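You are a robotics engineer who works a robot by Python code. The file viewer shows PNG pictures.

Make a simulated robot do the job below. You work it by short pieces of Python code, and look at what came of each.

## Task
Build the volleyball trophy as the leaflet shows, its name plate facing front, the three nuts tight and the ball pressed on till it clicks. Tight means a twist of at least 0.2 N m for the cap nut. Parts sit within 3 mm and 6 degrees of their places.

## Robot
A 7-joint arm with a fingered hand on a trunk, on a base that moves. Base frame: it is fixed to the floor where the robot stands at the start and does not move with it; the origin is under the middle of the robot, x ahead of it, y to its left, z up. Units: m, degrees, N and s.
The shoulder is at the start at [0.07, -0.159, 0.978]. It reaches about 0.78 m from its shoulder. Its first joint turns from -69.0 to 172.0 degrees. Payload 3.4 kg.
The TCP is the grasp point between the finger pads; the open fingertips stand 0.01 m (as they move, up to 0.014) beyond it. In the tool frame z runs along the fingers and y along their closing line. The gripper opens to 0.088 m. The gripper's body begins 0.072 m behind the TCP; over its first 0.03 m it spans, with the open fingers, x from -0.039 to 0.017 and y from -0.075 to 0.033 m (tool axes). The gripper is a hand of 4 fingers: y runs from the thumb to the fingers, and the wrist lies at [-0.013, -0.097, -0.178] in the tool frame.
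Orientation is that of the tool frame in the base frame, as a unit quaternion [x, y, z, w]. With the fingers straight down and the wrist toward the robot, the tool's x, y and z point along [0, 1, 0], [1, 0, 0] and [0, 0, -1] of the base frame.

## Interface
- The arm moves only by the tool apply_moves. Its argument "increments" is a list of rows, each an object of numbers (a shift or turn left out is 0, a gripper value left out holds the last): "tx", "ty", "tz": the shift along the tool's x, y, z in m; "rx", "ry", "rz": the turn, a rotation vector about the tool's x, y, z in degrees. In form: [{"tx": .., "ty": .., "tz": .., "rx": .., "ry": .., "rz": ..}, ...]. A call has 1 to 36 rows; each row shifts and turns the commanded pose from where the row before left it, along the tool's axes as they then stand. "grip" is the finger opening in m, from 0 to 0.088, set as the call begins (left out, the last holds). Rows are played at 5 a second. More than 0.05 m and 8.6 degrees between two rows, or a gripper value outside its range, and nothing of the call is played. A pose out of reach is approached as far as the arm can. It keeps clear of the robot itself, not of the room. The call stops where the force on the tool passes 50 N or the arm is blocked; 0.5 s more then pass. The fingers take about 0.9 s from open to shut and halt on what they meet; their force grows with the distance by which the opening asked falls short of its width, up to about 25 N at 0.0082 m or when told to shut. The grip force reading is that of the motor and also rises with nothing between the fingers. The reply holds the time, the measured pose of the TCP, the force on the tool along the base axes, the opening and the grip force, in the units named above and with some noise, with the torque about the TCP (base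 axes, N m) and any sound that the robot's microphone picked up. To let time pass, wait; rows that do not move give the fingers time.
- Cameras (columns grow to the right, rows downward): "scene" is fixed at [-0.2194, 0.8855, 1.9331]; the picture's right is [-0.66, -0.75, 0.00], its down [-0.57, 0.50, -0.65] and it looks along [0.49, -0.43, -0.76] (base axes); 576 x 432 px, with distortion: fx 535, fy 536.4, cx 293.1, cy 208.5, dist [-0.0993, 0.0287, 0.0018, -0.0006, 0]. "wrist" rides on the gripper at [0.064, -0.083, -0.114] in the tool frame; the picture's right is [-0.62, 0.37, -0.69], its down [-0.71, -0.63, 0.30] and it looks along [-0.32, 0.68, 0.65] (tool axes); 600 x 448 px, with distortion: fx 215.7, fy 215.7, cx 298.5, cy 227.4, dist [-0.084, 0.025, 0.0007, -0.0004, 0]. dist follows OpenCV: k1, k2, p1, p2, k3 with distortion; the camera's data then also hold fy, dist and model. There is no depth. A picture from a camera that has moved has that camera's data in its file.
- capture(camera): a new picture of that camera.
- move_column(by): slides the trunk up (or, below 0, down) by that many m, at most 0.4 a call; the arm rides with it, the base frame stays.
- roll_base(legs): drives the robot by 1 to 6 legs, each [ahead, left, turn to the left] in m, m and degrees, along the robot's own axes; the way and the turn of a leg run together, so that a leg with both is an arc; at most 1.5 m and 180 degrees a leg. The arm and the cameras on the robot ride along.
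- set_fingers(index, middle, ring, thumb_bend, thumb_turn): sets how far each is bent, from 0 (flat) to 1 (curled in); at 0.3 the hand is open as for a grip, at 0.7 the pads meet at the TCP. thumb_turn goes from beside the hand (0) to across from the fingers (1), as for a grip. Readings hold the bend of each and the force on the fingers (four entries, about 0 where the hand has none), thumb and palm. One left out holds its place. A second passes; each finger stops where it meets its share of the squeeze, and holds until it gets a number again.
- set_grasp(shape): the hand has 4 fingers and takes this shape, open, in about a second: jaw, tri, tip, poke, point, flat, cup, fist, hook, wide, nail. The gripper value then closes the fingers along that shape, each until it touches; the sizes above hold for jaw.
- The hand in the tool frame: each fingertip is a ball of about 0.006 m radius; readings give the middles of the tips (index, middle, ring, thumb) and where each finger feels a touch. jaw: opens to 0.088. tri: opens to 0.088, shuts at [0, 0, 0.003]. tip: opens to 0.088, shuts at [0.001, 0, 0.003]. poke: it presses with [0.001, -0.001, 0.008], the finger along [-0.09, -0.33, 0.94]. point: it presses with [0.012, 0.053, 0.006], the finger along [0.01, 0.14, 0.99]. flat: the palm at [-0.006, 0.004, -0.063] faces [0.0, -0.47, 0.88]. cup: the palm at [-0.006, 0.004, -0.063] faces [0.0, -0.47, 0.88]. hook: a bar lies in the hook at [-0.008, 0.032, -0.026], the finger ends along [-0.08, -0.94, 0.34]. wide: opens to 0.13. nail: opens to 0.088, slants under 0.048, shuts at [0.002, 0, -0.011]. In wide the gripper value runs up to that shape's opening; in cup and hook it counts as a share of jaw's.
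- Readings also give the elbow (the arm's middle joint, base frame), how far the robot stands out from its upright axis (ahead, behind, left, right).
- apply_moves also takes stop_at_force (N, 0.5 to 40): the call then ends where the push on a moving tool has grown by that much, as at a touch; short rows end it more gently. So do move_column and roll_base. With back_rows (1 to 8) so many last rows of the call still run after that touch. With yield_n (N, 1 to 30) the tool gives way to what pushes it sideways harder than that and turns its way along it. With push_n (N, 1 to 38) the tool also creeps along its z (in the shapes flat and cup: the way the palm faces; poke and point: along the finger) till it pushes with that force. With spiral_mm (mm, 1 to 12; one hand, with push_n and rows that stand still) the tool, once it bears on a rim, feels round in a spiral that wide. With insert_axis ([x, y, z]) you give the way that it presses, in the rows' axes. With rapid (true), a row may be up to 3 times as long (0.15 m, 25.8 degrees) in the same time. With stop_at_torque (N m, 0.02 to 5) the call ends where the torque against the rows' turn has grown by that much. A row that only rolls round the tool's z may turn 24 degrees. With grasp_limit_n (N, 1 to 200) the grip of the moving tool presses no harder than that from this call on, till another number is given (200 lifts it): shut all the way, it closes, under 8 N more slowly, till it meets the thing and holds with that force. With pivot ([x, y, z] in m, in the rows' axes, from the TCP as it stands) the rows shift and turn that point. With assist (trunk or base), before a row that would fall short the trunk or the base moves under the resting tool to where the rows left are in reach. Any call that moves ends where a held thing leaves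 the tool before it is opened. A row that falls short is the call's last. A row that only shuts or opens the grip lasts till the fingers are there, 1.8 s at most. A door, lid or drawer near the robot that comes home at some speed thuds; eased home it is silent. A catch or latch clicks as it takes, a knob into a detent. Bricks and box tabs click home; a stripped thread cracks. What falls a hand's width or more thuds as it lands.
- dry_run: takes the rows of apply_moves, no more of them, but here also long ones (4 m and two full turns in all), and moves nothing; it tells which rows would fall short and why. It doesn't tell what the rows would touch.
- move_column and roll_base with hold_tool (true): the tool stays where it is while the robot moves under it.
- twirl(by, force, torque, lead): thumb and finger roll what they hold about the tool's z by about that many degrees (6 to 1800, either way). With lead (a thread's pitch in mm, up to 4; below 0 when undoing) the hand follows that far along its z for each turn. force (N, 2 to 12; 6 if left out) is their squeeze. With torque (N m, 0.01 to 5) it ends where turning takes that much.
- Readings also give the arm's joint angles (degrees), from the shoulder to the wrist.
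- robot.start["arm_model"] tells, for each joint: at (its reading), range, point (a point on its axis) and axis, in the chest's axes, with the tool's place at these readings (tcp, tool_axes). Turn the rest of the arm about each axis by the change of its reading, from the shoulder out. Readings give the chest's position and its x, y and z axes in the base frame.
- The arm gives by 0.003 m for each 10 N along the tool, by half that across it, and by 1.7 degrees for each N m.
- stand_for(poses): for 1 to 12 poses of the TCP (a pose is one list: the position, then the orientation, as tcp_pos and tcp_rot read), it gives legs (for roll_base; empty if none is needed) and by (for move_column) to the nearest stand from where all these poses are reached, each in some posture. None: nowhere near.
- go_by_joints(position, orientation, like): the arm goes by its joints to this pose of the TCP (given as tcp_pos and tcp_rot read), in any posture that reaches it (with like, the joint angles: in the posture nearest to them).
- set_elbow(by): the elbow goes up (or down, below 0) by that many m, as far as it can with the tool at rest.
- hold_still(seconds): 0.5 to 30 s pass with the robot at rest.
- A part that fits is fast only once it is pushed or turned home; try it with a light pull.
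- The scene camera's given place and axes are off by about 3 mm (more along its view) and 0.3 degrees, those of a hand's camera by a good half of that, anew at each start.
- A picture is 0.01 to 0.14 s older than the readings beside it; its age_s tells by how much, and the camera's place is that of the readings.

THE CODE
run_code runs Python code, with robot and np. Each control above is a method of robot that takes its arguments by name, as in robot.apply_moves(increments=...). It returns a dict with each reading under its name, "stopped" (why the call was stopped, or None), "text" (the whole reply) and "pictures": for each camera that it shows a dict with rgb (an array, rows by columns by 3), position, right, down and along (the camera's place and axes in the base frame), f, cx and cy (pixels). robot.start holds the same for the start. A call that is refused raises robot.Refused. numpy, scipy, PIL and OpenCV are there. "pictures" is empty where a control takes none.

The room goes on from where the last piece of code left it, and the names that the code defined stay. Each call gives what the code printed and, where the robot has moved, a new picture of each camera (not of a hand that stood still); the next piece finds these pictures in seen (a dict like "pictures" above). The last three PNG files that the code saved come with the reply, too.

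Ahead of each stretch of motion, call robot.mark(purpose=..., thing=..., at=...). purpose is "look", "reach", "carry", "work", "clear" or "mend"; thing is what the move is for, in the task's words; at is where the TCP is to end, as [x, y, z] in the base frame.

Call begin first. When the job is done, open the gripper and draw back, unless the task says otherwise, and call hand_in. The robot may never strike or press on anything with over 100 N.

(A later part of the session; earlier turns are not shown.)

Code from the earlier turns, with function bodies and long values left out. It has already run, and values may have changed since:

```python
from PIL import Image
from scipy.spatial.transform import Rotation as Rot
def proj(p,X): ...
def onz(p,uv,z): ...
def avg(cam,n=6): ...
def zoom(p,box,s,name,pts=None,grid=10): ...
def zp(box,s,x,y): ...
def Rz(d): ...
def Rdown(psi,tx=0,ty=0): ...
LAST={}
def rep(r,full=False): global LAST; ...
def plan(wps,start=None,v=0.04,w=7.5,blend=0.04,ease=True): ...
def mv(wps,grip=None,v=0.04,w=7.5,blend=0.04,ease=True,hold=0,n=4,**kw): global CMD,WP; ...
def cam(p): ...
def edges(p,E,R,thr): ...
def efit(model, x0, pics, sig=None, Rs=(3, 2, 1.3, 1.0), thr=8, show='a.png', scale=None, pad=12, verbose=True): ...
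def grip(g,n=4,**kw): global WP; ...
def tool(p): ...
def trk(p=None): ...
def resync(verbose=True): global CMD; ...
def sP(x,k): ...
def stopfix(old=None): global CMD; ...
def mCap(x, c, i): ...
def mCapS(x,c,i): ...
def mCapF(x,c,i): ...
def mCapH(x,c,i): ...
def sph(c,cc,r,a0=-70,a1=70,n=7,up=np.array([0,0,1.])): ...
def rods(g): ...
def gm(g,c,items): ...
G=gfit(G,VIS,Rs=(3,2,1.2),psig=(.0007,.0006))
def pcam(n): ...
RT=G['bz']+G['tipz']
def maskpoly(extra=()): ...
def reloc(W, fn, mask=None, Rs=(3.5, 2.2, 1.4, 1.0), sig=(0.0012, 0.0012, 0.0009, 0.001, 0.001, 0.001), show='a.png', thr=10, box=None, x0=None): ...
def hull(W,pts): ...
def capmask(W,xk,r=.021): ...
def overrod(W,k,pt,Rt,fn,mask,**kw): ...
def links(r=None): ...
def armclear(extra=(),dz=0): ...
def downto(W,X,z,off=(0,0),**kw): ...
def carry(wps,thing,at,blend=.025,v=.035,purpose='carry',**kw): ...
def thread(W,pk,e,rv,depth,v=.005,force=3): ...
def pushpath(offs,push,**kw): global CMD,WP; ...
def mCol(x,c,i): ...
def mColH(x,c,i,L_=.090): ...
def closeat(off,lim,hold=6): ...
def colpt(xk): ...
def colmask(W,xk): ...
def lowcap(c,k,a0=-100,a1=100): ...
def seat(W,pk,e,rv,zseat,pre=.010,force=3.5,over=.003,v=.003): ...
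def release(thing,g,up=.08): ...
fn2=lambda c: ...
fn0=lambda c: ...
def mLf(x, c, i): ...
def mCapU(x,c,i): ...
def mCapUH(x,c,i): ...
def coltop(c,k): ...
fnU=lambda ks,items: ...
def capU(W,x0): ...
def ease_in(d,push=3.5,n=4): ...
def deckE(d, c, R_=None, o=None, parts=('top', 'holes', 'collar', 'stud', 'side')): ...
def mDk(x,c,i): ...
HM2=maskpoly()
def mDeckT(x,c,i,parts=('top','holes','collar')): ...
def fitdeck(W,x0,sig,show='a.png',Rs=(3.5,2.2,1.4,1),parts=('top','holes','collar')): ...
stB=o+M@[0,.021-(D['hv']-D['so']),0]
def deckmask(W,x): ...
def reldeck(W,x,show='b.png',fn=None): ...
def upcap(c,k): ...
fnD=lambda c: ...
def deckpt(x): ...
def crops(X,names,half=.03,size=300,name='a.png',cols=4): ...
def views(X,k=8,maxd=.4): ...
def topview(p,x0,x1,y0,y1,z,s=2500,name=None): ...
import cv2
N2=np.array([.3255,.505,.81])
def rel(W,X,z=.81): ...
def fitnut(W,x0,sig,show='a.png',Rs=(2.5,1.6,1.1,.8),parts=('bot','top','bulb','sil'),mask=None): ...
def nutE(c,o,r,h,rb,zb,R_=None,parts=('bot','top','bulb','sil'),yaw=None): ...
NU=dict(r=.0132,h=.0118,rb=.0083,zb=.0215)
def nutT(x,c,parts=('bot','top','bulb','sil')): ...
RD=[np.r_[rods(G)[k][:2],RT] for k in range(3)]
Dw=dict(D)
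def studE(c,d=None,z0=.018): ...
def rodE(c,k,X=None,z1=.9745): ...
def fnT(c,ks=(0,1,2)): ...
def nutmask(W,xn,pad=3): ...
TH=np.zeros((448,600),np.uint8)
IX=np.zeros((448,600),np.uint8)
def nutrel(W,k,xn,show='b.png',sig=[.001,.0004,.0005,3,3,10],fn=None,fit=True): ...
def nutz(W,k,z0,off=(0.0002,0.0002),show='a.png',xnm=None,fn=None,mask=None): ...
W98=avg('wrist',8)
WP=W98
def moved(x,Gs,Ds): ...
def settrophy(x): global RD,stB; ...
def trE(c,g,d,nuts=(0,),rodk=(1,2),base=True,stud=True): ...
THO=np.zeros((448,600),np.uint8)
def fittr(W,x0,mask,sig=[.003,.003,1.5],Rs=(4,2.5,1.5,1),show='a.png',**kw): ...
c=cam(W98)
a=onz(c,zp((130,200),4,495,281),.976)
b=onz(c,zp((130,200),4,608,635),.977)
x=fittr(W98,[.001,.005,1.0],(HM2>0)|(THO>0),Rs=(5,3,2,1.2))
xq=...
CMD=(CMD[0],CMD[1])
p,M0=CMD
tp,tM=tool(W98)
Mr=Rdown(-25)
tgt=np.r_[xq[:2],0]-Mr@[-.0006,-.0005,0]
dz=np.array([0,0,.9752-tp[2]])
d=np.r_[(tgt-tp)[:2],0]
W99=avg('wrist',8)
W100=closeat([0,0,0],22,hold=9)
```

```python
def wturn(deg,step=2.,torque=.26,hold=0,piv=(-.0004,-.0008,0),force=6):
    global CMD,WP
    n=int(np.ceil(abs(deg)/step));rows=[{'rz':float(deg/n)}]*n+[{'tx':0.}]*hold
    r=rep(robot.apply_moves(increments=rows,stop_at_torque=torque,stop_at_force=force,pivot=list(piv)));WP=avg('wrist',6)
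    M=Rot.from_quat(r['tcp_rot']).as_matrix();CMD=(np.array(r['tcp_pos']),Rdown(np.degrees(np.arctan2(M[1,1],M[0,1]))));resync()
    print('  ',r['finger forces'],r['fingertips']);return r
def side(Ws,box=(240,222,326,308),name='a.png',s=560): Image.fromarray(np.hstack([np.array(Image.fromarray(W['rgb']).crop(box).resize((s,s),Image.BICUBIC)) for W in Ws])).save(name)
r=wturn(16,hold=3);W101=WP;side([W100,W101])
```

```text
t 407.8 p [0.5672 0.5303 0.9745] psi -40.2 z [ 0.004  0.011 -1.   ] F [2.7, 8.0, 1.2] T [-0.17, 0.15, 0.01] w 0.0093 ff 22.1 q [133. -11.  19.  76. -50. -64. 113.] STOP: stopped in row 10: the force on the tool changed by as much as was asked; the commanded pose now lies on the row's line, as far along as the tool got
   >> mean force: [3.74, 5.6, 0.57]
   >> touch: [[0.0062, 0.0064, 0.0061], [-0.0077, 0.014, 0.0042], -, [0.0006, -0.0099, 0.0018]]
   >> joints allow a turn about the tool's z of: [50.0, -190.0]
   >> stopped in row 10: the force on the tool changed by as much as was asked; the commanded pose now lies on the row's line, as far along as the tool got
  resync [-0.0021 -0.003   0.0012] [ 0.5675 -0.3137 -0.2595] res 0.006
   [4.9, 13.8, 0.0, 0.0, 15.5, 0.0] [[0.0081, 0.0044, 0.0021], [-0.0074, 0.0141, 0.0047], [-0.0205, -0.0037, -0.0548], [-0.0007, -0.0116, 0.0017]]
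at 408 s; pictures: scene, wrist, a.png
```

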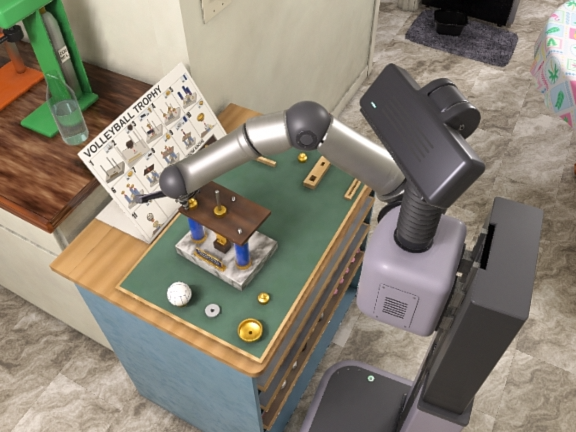

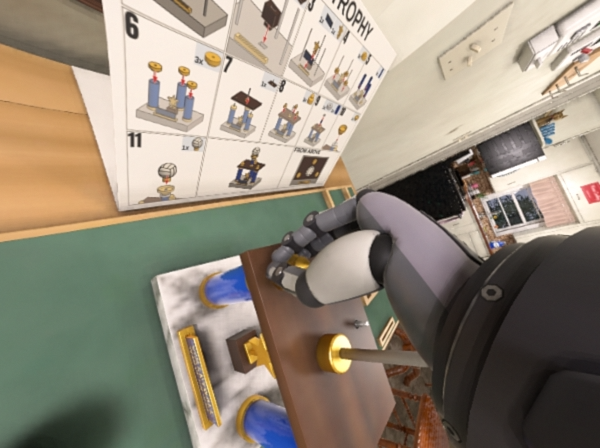

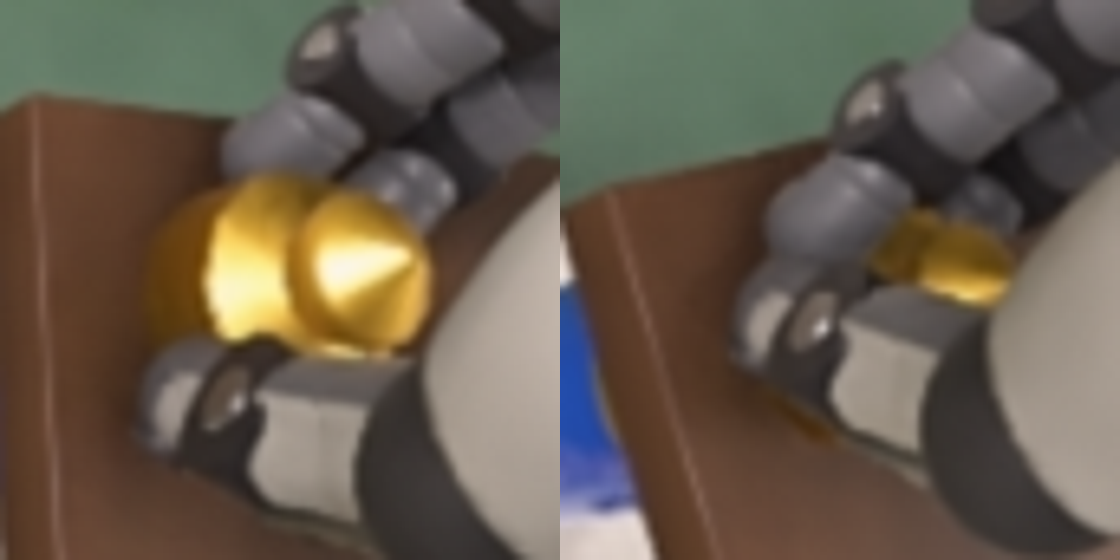

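```python
rr=[robot.capture(camera='wrist') for i in range(6)];print(rr[0]['text']);print(rr[0].keys())
if 'ft_torque' in rr[0]: print(np.mean([q['ft_torque'] for q in rr],0),np.mean([q['contact_force'] for q in rr],0),[q['ft_torque'] for q in rr])
W102=avg('wrist',6);Image.fromarray(W102['rgb']).resize((1200,896),Image.BICUBIC).save('b.png')
x=fittr(W102,[0,0,0],(HM2>0)|(TH>0)|(IX>0),nuts=(),Rs=(4,2.5,1.5,1))
```

```text
taken
dict_keys(['stopped', 'text', 'taken', 'pictures'])
fit [-0.0009  0.0015 -0.1225] 
  sd [0.0002 0.0002 0.1775] n 69 med 0.27
at 408 s; pictures: b.png, a.png
```

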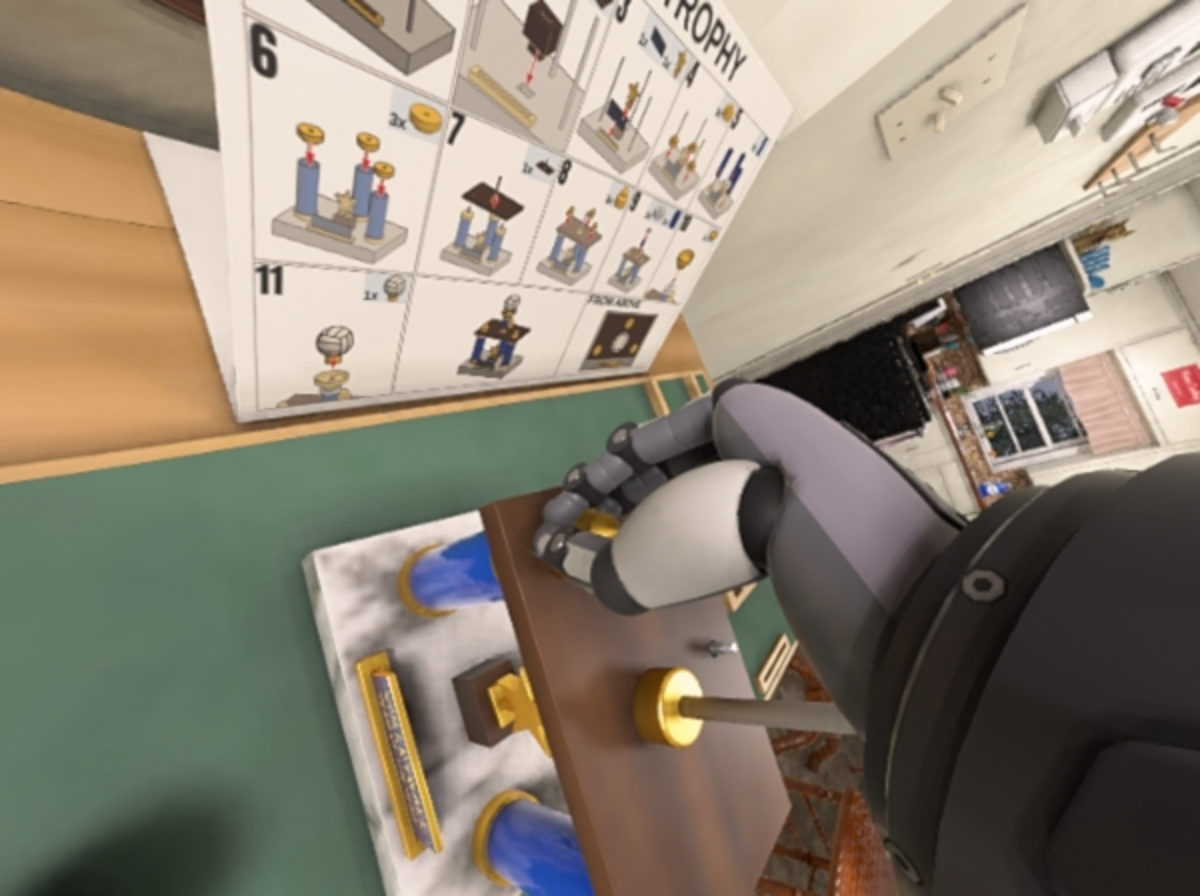

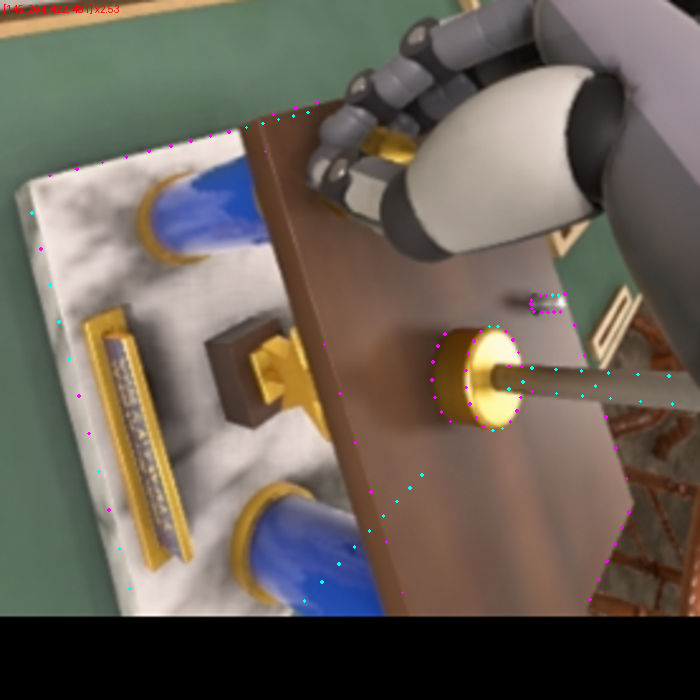

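```python
robot.mark(purpose='mend',thing='cap nut 1',at=[float(xq[0]),float(xq[1]),.975])
grip(.040);W103=avg('wrist',10);resync();trk(W103)
def nutyaw(W,k=0,show='a.png',z=.964):
    out=[];c=cam(W)
    for y0 in (0,10,20):
        x=efit(lambda x,c,i:nutE(c,[x[0],x[1],x[2]],NU['r'],NU['h'],NU['rb'],NU['zb'],parts=('top',),yaw=x[3]),[RD[k][0],RD[k][1],z,y0],[W],[.0015,.0015,.0002,12],Rs=(3,2,1.3,.8),show=show,verbose=False,pad=16)
        u,nn,ok=edges(c,nutE(c,x[:3],NU['r'],NU['h'],NU['rb'],NU['zb'],parts=('top',),yaw=x[3]),.8,8);e=((proj(c,nutE(c,x[:3],NU['r'],NU['h'],NU['rb'],NU['zb'],parts=('top',),yaw=x[3])[:,:3])-u)*nn).sum(1)
        out.append((np.mean(np.minimum(np.abs(e),.5)),x))
    print([(round(a,3),round(x[3]%30,1)) for a,x in out],min(out,key=lambda t:t[0])[1]);return min(out,key=lambda t:t[0])[1]
for W in (W98,W99,W103): xx=nutyaw(W)
side([W99,W103],box=(245,230,315,300),name='b.png',s=700)
```

```text
t 410.3 p [0.5673 0.5297 0.9759] psi -40.2 z [ 0.006  0.011 -1.   ] F [0.1, -0.1, 0.1] T [-0.03, 0.02, 0.0] w 0.0406 ff 0.1 q [132. -11.  19.  75. -50. -64. 113.] STOP: None
   >> mean force: [2.0, 1.59, -0.35]
   >> joints allow a turn about the tool's z of: [50.0, -190.0]
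  tips [[0.0081, 0.0264, 0.0028], [-0.0087, 0.027, 0.0033], [-0.0212, -0.0058, -0.0467], [0.0001, -0.0266, 0.0017]] [0.1, 0.0, 0.0, 0.0, 0.1, 0.0]
  resync [-0.0008  0.001  -0.0006] [-0.0471  0.0702  0.2522] res 0.0012
  tracking err [0.0019 0.0015 0.0022] [0.1348 0.1458 0.2217]
[(np.float64(0.174), np.float64(15.5)), (np.float64(0.175), np.float64(14.6)), (np.float64(0.174), np.float64(15.5))] [ 0.5631  0.5248  0.964  15.4775]
[(np.float64(0.2), np.float64(15.6)), (np.float64(0.199), np.float64(15.6)), (np.float64(0.2), np.float64(15.8))] [ 0.563   0.5259  0.964  15.6344]
[(np.float64(0.201), np.float64(1.6)), (np.float64(0.2), np.float64(2.0)), (np.float64(0.203), np.float64(1.2))] [0.5634 0.5243 0.964  2.0177]
at 410 s; pictures: scene, wrist, a.png, b.png
```

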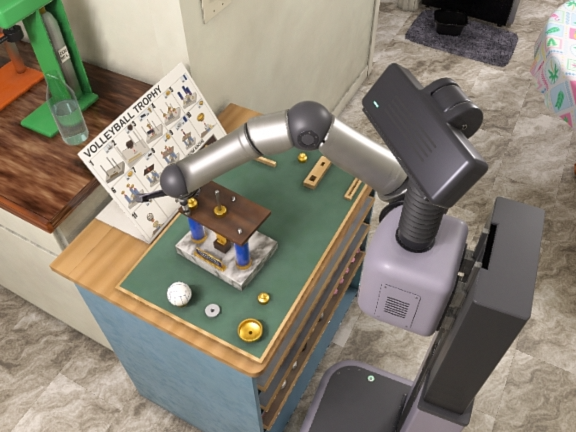

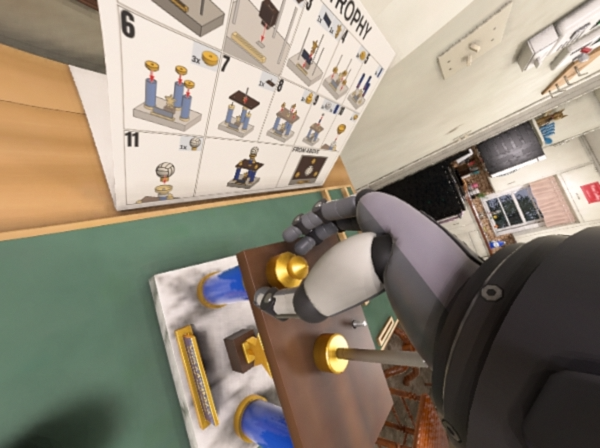

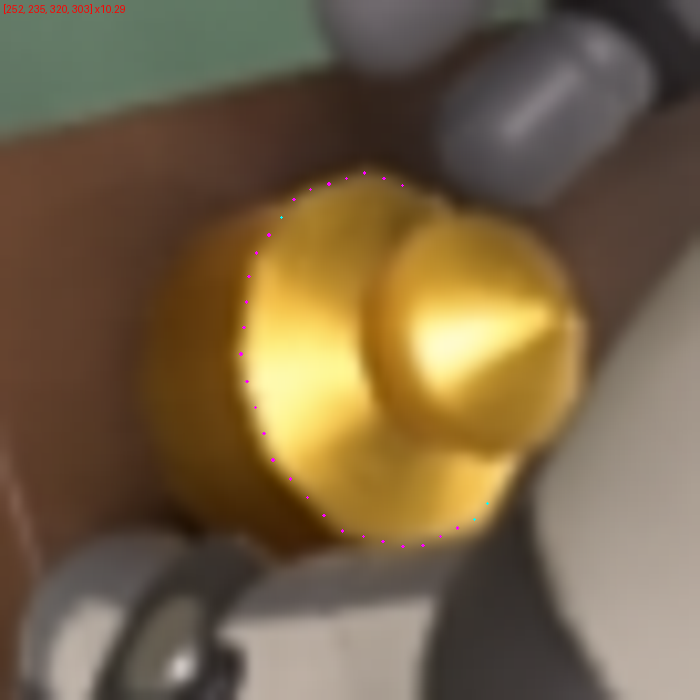

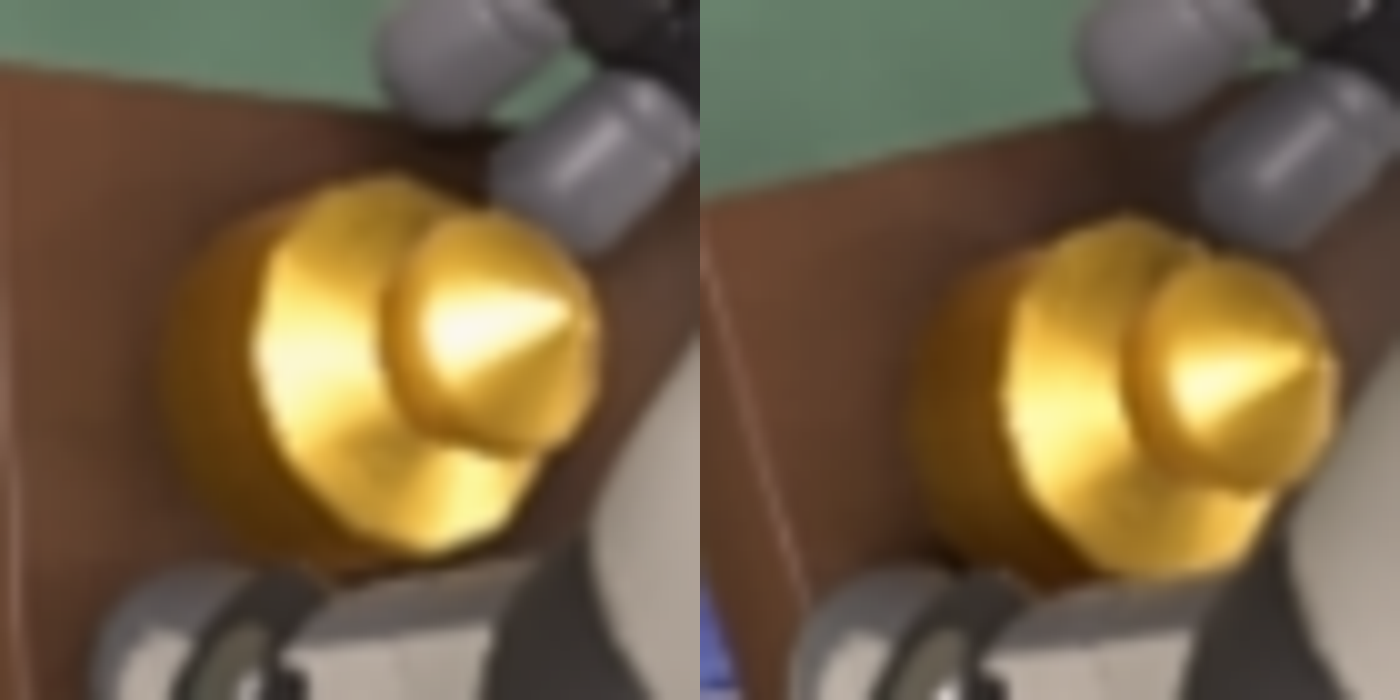

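```python
nutW=np.array([.5632,.5248,.964])
tp,tM=tool(W103);xn=fitnut(W103,np.r_[tM.T@(np.r_[xx[:3]]-tp),0,0,10],[.002,.002,.0004,.3,.3,12],show=None);print('nut from picture',tp+tM@xn[:3])
Mr=Rdown(-10);tgt=np.r_[nutW[:2],.9748]-Mr@[-.0003,-.0006,0]
mv([(tgt,Mr)],w=6,v=.004);W104=avg('wrist',8);trk(W104)
xn=fitnut(W104,[-.0003,-.0006,tool(W104)[0][2]-.964,0,0,10],[.002,.002,.0004,.3,.3,12]);print(LAST['fingertips'])
```

```text
fit [-0.0066  0.002   0.013  -2.2691 -1.2063 11.1134] 
  sd [0.0004 0.0004 0.0005 1.2607 1.1388 2.9586] n 53 med 0.13
nut from picture [0.5636 0.5236 0.9641]
t 412.0 p [0.5642 0.5254 0.9751] psi -10.0 z [-0.004  0.002 -1.   ] F [-0.2, 0.0, 0.3] T [0.02, 0.01, -0.01] w 0.0406 ff 0.1 q [140.  -4.  20.  92. -64. -43.  99.] STOP: None
   >> joints allow a turn about the tool's z of: [80.0, -160.0]
  tracking err [-0.0002  0.0002  0.0001] [0.198  0.2519 0.1586]
fit [ 0.0006 -0.0006  0.0108 -0.0362 -0.0854 11.7173] 
  sd [0.0002 0.0003 0.0004 0.3132 0.4374 2.6035] n 60 med 0.16
[[0.0081, 0.0264, 0.0028], [-0.0087, 0.027, 0.0033], [-0.0212, -0.0058, -0.0467], [0.0001, -0.0266, 0.0017]]
at 412 s; pictures: scene, wrist, a.png
```

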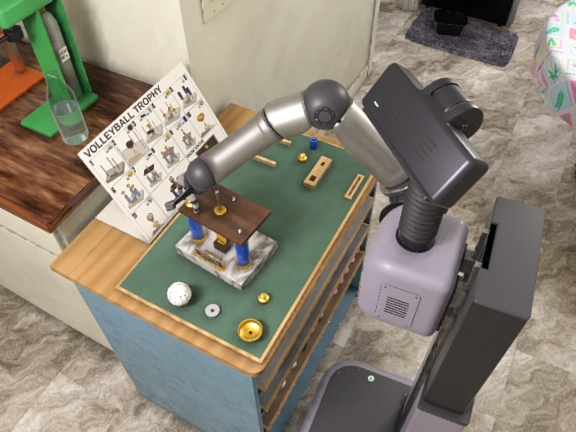

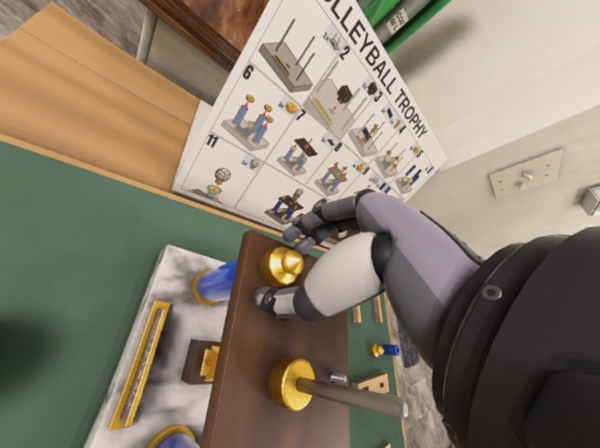

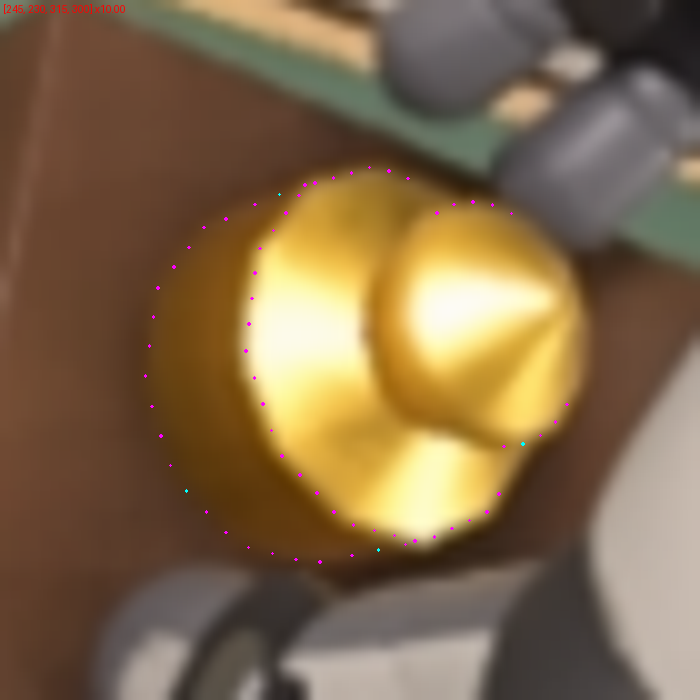

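```python
robot.mark(purpose='work',thing='cap nut 1',at=[.5635,.525,.975])
p,M0=CMD
mv([(p+M0@[.0005,0,0],M0)],grip=.020,hold=5,ease=False);print(LAST['finger forces'],LAST['fingertips']);W105=WP
def turn(deg,step=2.,torque=.26,hold=2,piv=(0.,-.0006,0),**kw):
    global CMD,WP
    n=int(np.ceil(abs(deg)/step));rows=[{'rz':float(deg/n)}]*n+[{'tx':0.}]*hold
    r=rep(robot.apply_moves(increments=rows,stop_at_torque=torque,pivot=list(piv),**kw));WP=avg('wrist',6)
    p,M0=CMD;M1=M0@Rot.from_euler('z',deg,degrees=True).as_matrix();CMD=(p+M0@piv-M1@piv,M1)
    if r['stopped']:
        M=Rot.from_quat(r['tcp_rot']).as_matrix();CMD=(np.array(r['tcp_pos']),Rdown(np.degrees(np.arctan2(M[1,1],M[0,1]))));resync()
    print('  ',r['finger forces'],r['fingertips']);return r
if np.linalg.norm(LAST['mean force'])<2.5:
    r=turn(10);W106=WP;side([W105,W106])
```

```text
t 414.3 p [0.5642 0.5253 0.9749] psi -10.0 z [-0.003  0.003 -1.   ] F [-1.5, 0.2, 0.2] T [0.01, -0.03, 0.01] w 0.0218 ff 5.1 q [140.  -4.  20.  92. -64. -42.  99.] STOP: None
   >> mean force: [-1.42, -0.22, -0.25]
   >> touch: [[0.0069, 0.0117, 0.0032], [-0.0038, 0.0133, 0.0037], -, [-0.0003, -0.0131, 0.0003]]
   >> joints allow a turn about the tool's z of: [80.0, -160.0]
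[2.0, 1.4, 0.0, 0.1, 4.0, 0.0] [[0.0067, 0.0161, 0.0034], [-0.0076, 0.0158, 0.003], [-0.0219, -0.0036, -0.0552], [-0.0002, -0.018, 0.0022]]
t 416.3 p [0.564  0.5256 0.975 ] psi -19.7 z [-0.002  0.003 -1.   ] F [-0.5, -1.1, 0.0] T [-0.02, 0.0, 0.05] w 0.0206 ff 3.1 q [138.  -7.  19.  88. -58. -49. 104.] STOP: None
   >> mean force: [-0.74, -0.82, 0.26]
   >> touch: [[0.005, 0.0132, 0.0035], [-0.0049, 0.0119, 0.0024], -, [0.0001, -0.014, 0.0014]]
   >> joints allow a turn about the tool's z of: [70.0, -170.0]
   [1.6, 1.1, 0.0, 0.0, 3.3, 0.0] [[0.0073, 0.0165, 0.0048], [-0.0076, 0.0158, 0.003], [-0.0208, -0.0051, -0.0519], [-0.0002, -0.018, 0.0022]]
at 416 s; pictures: scene, wrist, a.png
```

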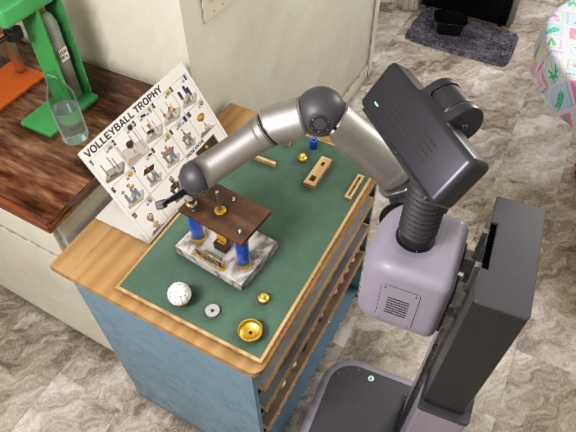

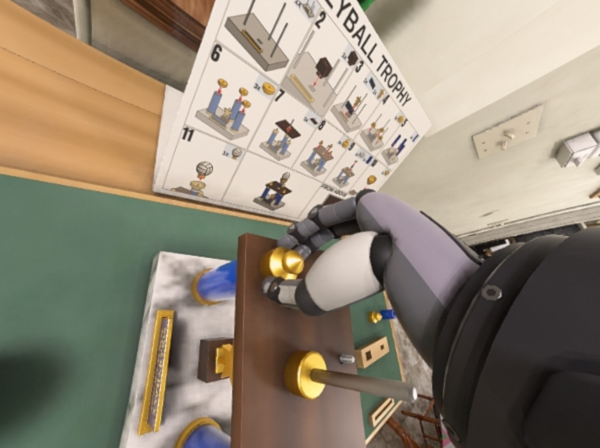

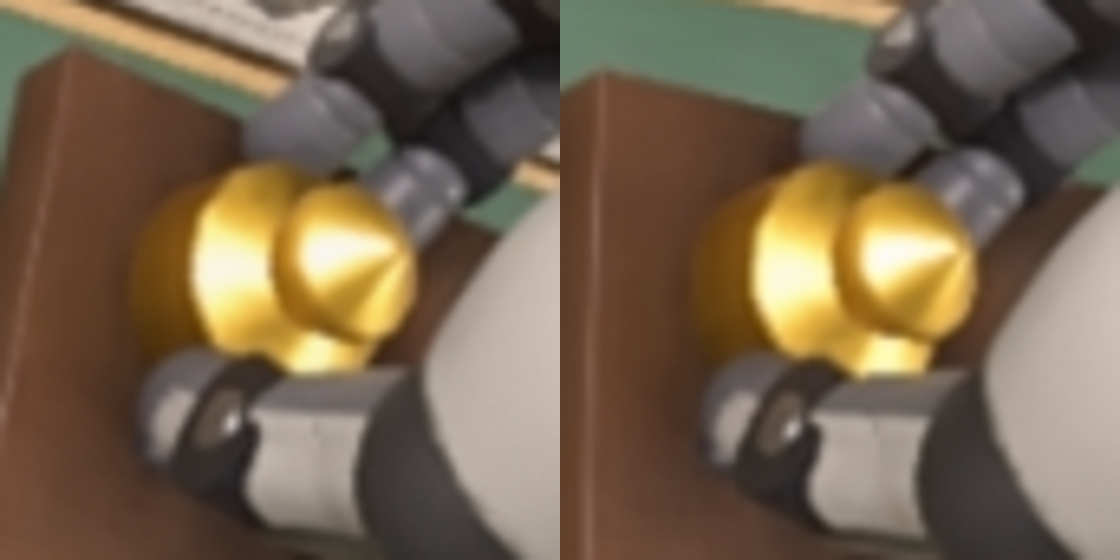

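```python
r=turn(20,step=2.5,grip=.0165,torque=.24);W107=WP;side([W106,W107])
```

```text
t 419.0 p [0.5639 0.5249 0.9749] psi -39.7 z [-0.003  0.005 -1.   ] F [2.6, 2.0, 0.3] T [-0.05, 0.01, 0.01] w 0.0195 ff 6.6 q [133. -11.  19.  77. -50. -64. 113.] STOP: None
   >> mean force: [0.95, 0.84, -0.12]
   >> touch: [[0.0046, 0.0119, 0.0033], [-0.0073, 0.0118, 0.0036], -, [0.0029, -0.0116, 0.0014]]
   >> joints allow a turn about the tool's z of: [50.0, -190.0]
   [3.4, 3.5, 0.1, 0.0, 6.3, 0.0] [[0.0072, 0.0143, 0.0027], [-0.0076, 0.0158, 0.003], [-0.0207, -0.0046, -0.0556], [0.0031, -0.0157, 0.0016]]
at 419 s; pictures: scene, wrist, a.png
```

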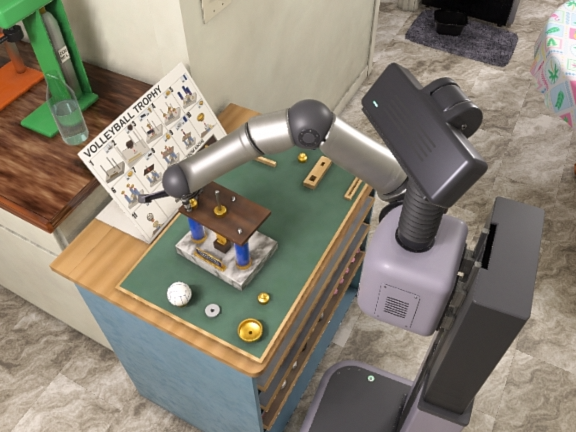

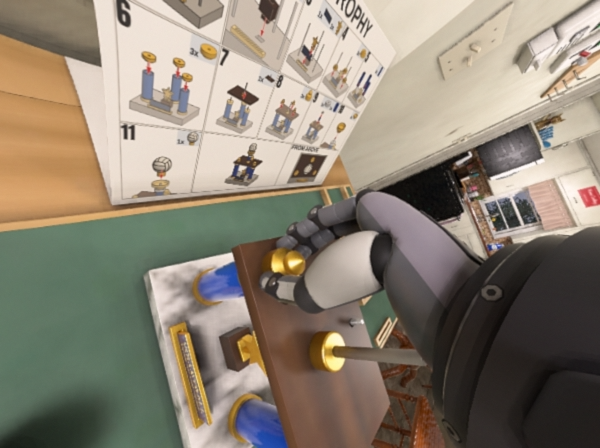

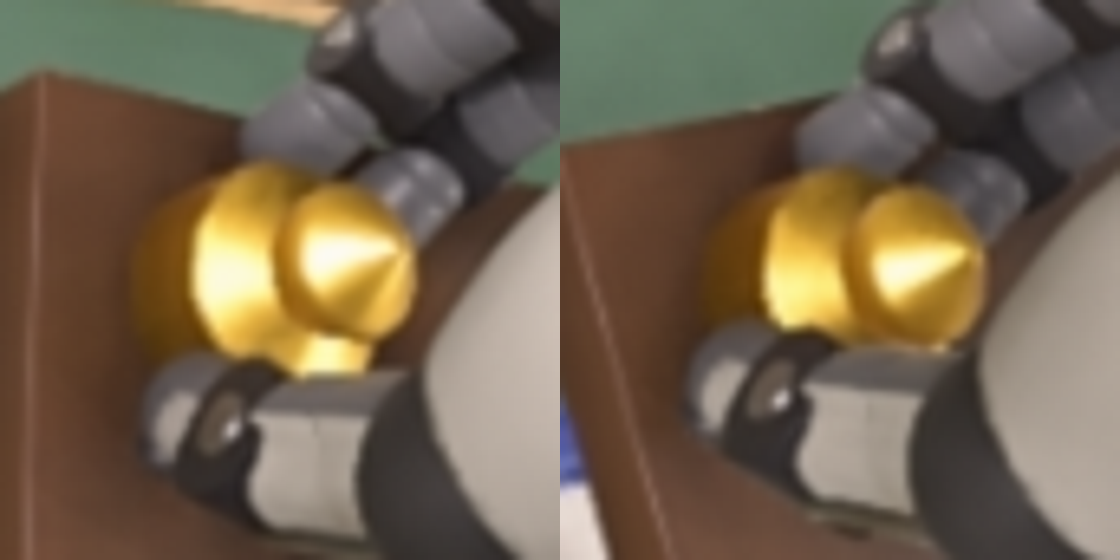

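```python
r=turn(36,step=3,torque=.10,piv=(-.0008,-.0006,0));W108=WP;side([W107,W108])
```

```text
t 424.3 p [0.5624 0.5246 0.974 ] psi -75.4 z [-0.006 -0.001 -1.   ] F [-3.2, 0.3, -0.6] T [0.02, -0.01, 0.14] w 0.0199 ff 11.1 q [119. -15.  13.  50. -35. -91. 128.] STOP: None
   >> mean force: [-3.13, 0.3, 0.2]
   >> touch: [[0.0056, 0.0122, 0.0024], [-0.0058, 0.0097, 0.0017], -, [0.0002, -0.0133, 0.0011]]
   >> joints allow a turn about the tool's z of: [20.0, -230.0]
   [5.7, 3.1, 0.0, 0.0, 11.6, 0.0] [[0.0072, 0.0143, 0.0027], [-0.0081, 0.0137, 0.0019], [-0.0207, -0.0046, -0.0556], [-0.0018, -0.0161, 0.0019]]
at 424 s; pictures: scene, wrist, a.png
```

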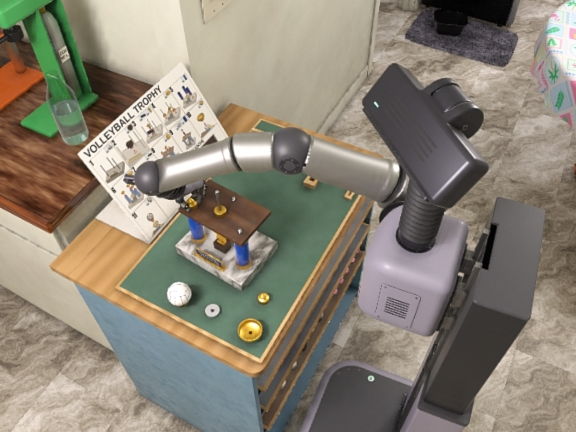

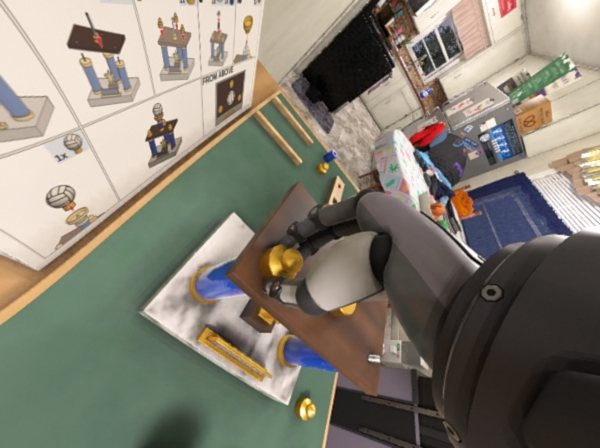

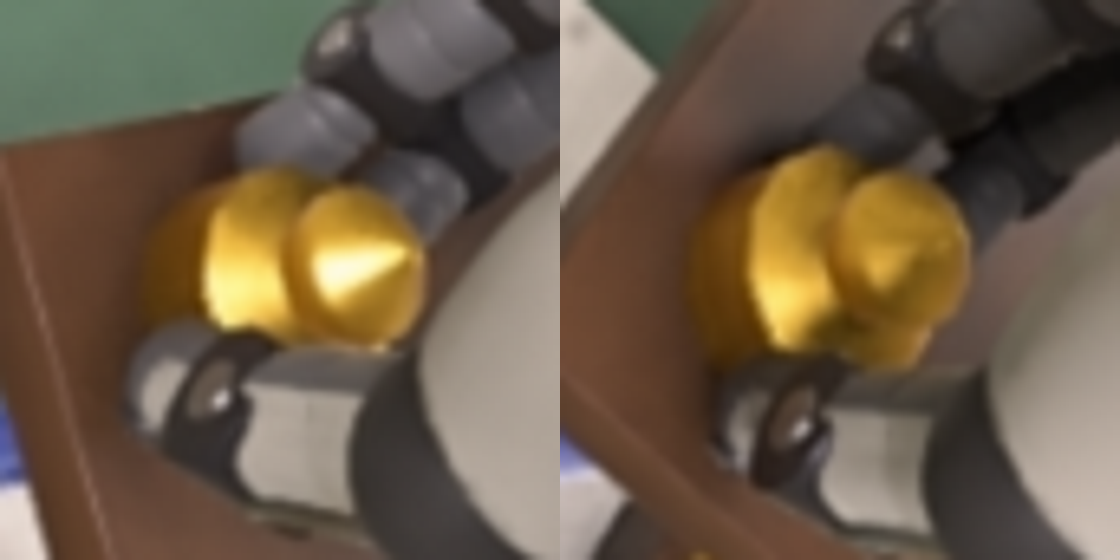

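```python
r=turn(7,step=1.4,torque=.13,grip=.013,hold=3,piv=(0,-.0006,0));W109=WP;side([W108,W109])
```

```text
t 427.0 p [0.5624 0.5249 0.9742] psi -82.1 z [-0.008 -0.003 -1.   ] F [-3.6, -0.4, -1.0] T [-0.05, -0.06, 0.24] w 0.0174 ff 14.7 q [116. -16.  12.  43. -32. -96. 132.] STOP: stopped in row 7: the torque grew by the amount asked; the commanded pose is now the measured one
   >> mean force: [-3.62, -0.16, 0.23]
   >> touch: [[0.0057, 0.013, 0.0026], [-0.0056, 0.0107, 0.0033], -, [-0.0011, -0.0127, 0.0026]]
   >> joints allow a turn about the tool's z of: [10.0, -230.0]
   >> stopped in row 7: the torque grew by the amount asked; the commanded pose is now the measured one
  resync [ 0.0003 -0.0008 -0.0003] [-0.0221  0.2316 -0.1156] res 0.001
   [11.0, 5.4, 0.1, 0.0, 17.1, 0.0] [[0.0072, 0.0143, 0.0027], [-0.0088, 0.0141, 0.0031], [-0.0207, -0.0046, -0.0556], [-0.0019, -0.0156, 0.0018]]
at 427 s; pictures: scene, wrist, a.png
```

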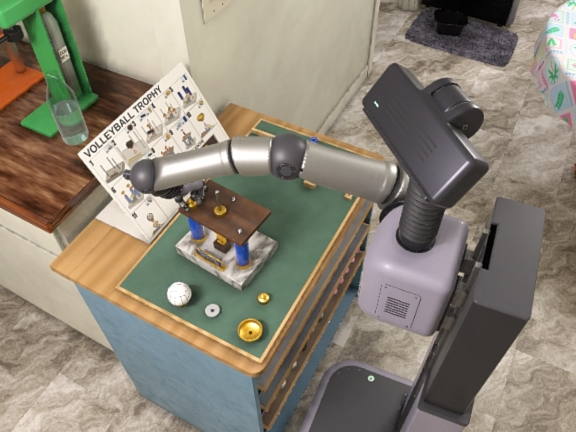

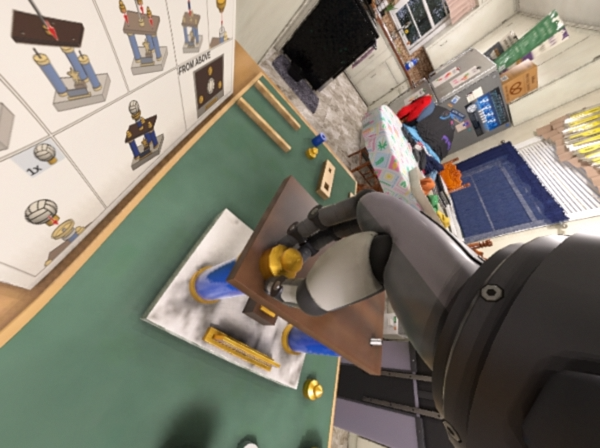

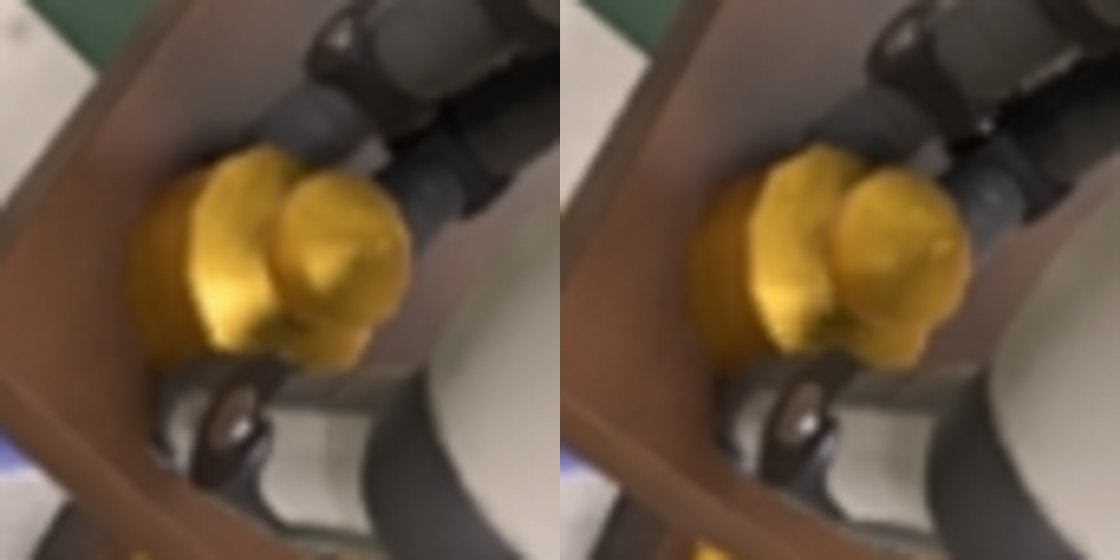

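```python
r=turn(3.5,step=1.2,torque=.08,hold=3,piv=(0,-.0006,0));W110=WP;side([W109,W110])
```

```text
t 428.3 p [0.561  0.5233 0.9739] psi -85.3 z [-0.008  0.002 -1.   ] F [-3.2, -0.8, 0.4] T [-0.03, -0.01, 0.29] w 0.0174 ff 13.9 q [114. -16.  12.  40. -31. -99. 134.] STOP: None
   >> mean force: [-4.25, -0.07, -0.45]
   >> touch: [[0.0052, 0.0133, 0.0027], [-0.0054, 0.0109, 0.0034], -, [-0.0001, -0.0132, 0.0022]]
   >> joints allow a turn about the tool's z of: [10.0, -240.0]
   [13.0, 5.7, 0.0, 0.0, 17.7, 0.0] [[0.0068, 0.016, 0.0033], [-0.0082, 0.014, 0.0033], [-0.0207, -0.0046, -0.0556], [-0.0019, -0.0156, 0.0018]]
at 428 s; pictures: scene, wrist, a.png
```

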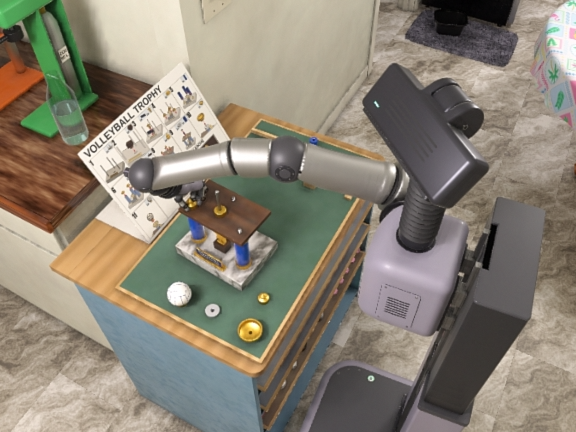

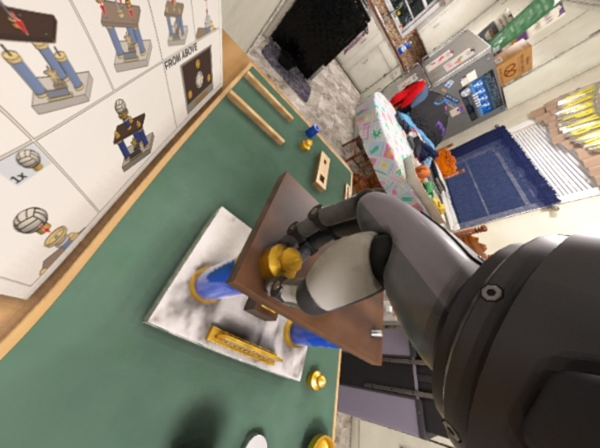

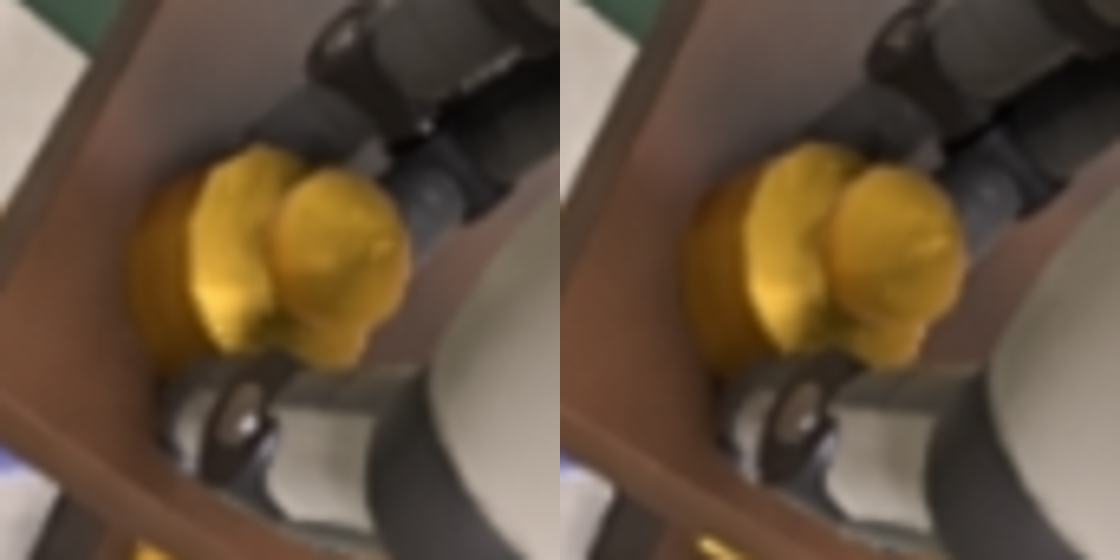

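```python
p,M0=release('cap nut 1',.040,up=.045);W111=WP;resync();p,M0=CMD
Mn=Rdown(-60)
wps=[(p+[0,0,.048],M0),([.50,.565,1.025],Rdown(-75)),([.345,.53,1.01],Mn),([N2[0],N2[1],.96],Mn),([N2[0],N2[1],.865],Mn)]
W112=carry(wps,'cap nut 2',[N2[0],N2[1],.821],blend=.015,v=.035,purpose='reach');armclear()
r=rep(robot.set_grasp(shape='tip'));W113=avg('wrist',8);WP=W113
def findnut(W,X,show='a.png'):
    x=efit(lambda x,c,i:nutE(c,x[:3],NU['r'],NU['h'],NU['rb'],NU['zb']),[X[0],X[1],.81],[W],[.003,.003,.0003],Rs=(3.5,2,1.2,.8),show=show,pad=15);return x
N2=findnut(W113,N2)
def yawof(W,X,show=None):
    out=[];c=cam(W)
    for y0 in (0,10,20):
        f=lambda x,c,i:nutE(c,x[:3],NU['r'],NU['h'],NU['rb'],NU['zb'],parts=('top',),yaw=x[3])
        x=efit(f,np.r_[X[:3],y0],[W],[.001,.001,.0002,12],Rs=(2,1.3,.8),show=show,verbose=False,pad=16)
        u,nn,ok=edges(c,f(x,c,0),.8,8);e=((proj(c,f(x,c,0)[:,:3])-u)*nn).sum(1);out.append((round(float(np.mean(np.minimum(np.abs(e),.5))),3),round(float(x[3]%30),1)))
    print(out);return min(out)[1]
print(yawof(W113,N2))
```

```text
t 429.6 p [0.5632 0.525  0.9732] psi -85.6 z [-0.004 -0.    -1.   ] F [0.0, -0.6, -0.7] T [-0.04, 0.0, -0.02] w 0.0395 ff 0.1 q [114. -16.  11.  40. -31. -99. 134.] STOP: None
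   >> mean force: [-1.24, -0.55, 0.27]
   >> joints allow a turn about the tool's z of: [10.0, -240.0]
  tips [[0.007, 0.0256, 0.0042], [-0.0078, 0.0258, 0.0029], [-0.0211, -0.006, -0.0472], [0.0003, -0.0269, 0.0026]] [0.1, 0.0, 0.0, 0.0, 0.0, 0.0]
  resync [-0.0002  0.0003  0.0003] [ 0.0016  0.314  -0.1527] res 0.001
t 433.4 p [0.3241 0.5051 0.8669] psi -60.6 z [-0.005  0.005 -1.   ] F [-0.4, 0.6, -0.5] T [0.02, -0.03, 0.03] w 0.0395 ff 0.1 q [132. -18.  42. 108. -51. -67. 171.] STOP: None
   >> joints allow a turn about the tool's z of: [0.0, 0.0]
  tracking err [-0.0028  0.0006  0.0007] [ 0.3619  0.4097 -0.5403]
   [[0.007, 0.0256, 0.0042], [-0.0078, 0.0258, 0.0029], [-0.0211, -0.006, -0.0472], [0.0003, -0.0269, 0.0026]] [0.0, 0.0, 0.0, 0.0, 0.0, 0.0]
  elbow [0.2889 0.4135 1.2844] wrist [0.266  0.5825 1.0454] axis to tips [0.311 0.198 0.29 ]
t 434.3 p [0.324  0.5051 0.867 ] psi -60.5 z [-0.007  0.004 -1.   ] F [0.3, -0.5, 0.8] T [-0.01, 0.03, 0.01] w 0.0806 ff 0.0 q [132. -18.  42. 108. -51. -67. 171.] STOP: None
fit [0.3258 0.5068 0.81  ] 
  sd [0.0001 0.0002 0.0003] n 60 med 0.15
[(0.11, 5.2), (0.111, 5.7), (0.11, 5.2)]
5.2
at 434 s; pictures: scene, wrist, a.png
```

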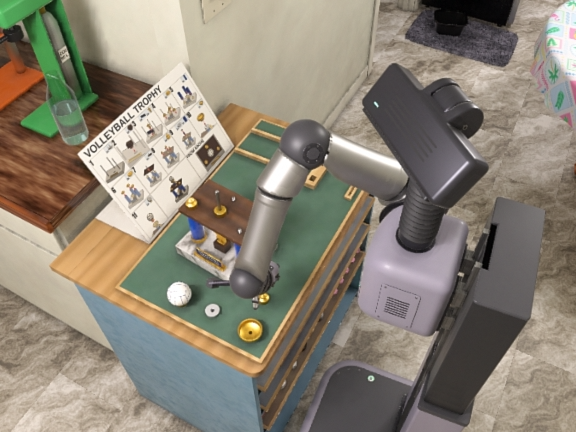

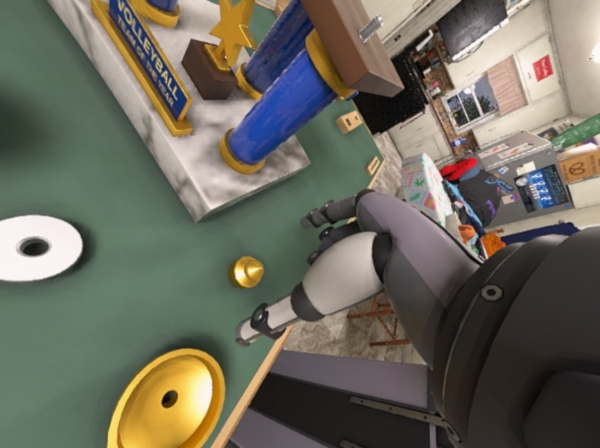

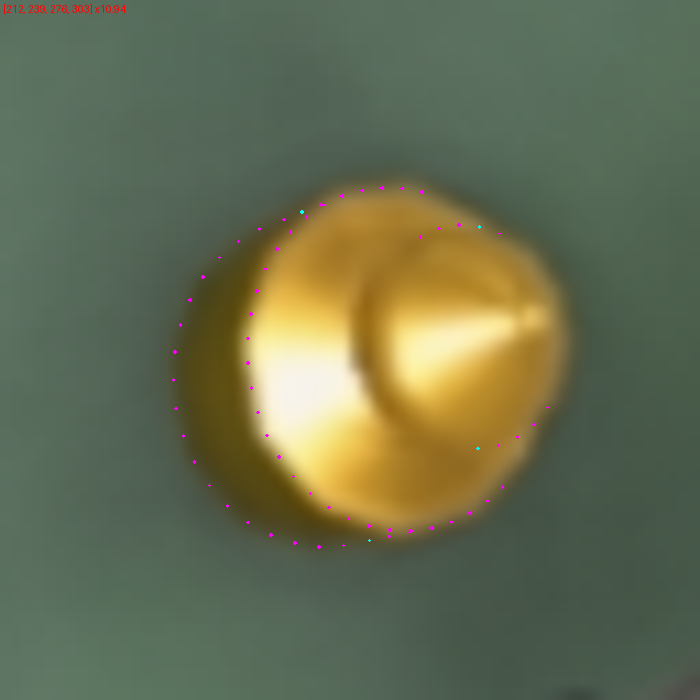

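```python
Mn=Rdown(-40);tgt=np.r_[N2[:2],.8215]-Mn@[0,-.0006,0]
rows,_=plan([(tgt+[0,0,.02],Mn),(tgt,Mn)],v=.009,blend=.005);d=robot.dry_run(increments=rows);print(d['text'][:200]);assert 'every row' in d['text']
mv([(tgt+[0,0,.02],Mn),(tgt,Mn)],v=.009,blend=.005,grip=.040,stop_at_force=5);stopfix(Mn);W114=avg('wrist',8);trk(W114);print(LAST['fingertips'])
xn=fitnut(W114,[0,-.0006,tool(W114)[0][2]-.81,0,0,15],[.002,.002,.0004,.3,.3,12])
```

```text
every row is in reach
fingertips at the last pose, as now bent (base frame): [[0.364, 0.475, 0.82], [0.318, 0.503, 0.862], [0.307, 0.495, 0.87], [0.287, 0.539, 0.822]]
t 436.8 p [0.3263 0.5078 0.8232] psi -40.2 z [-0.005 -0.004 -1.   ] F [0.6, -0.6, -0.8] T [0.01, 0.01, 0.0] w 0.0378 ff 0.1 q [122. -16.  42. 112. -75. -66. 172.] STOP: None
   >> joints allow a turn about the tool's z of: [0.0, -90.0]
  tracking err [-0.0014  0.0032  0.0031] [-0.1753  0.4458 -0.3354]
[[0.0006, 0.0261, 0.0039], [-0.0082, -0.0025, -0.0402], [-0.0211, -0.006, -0.0472], [-0.0003, -0.0263, 0.0025]]
fit [-0.0003  0.001   0.0128 -0.0293 -0.0178 44.5218] 
  sd [0.0004 0.0005 0.0008 0.3034 0.2916 2.7687] n 61 med 0.14
at 437 s; pictures: scene, wrist, a.png
```

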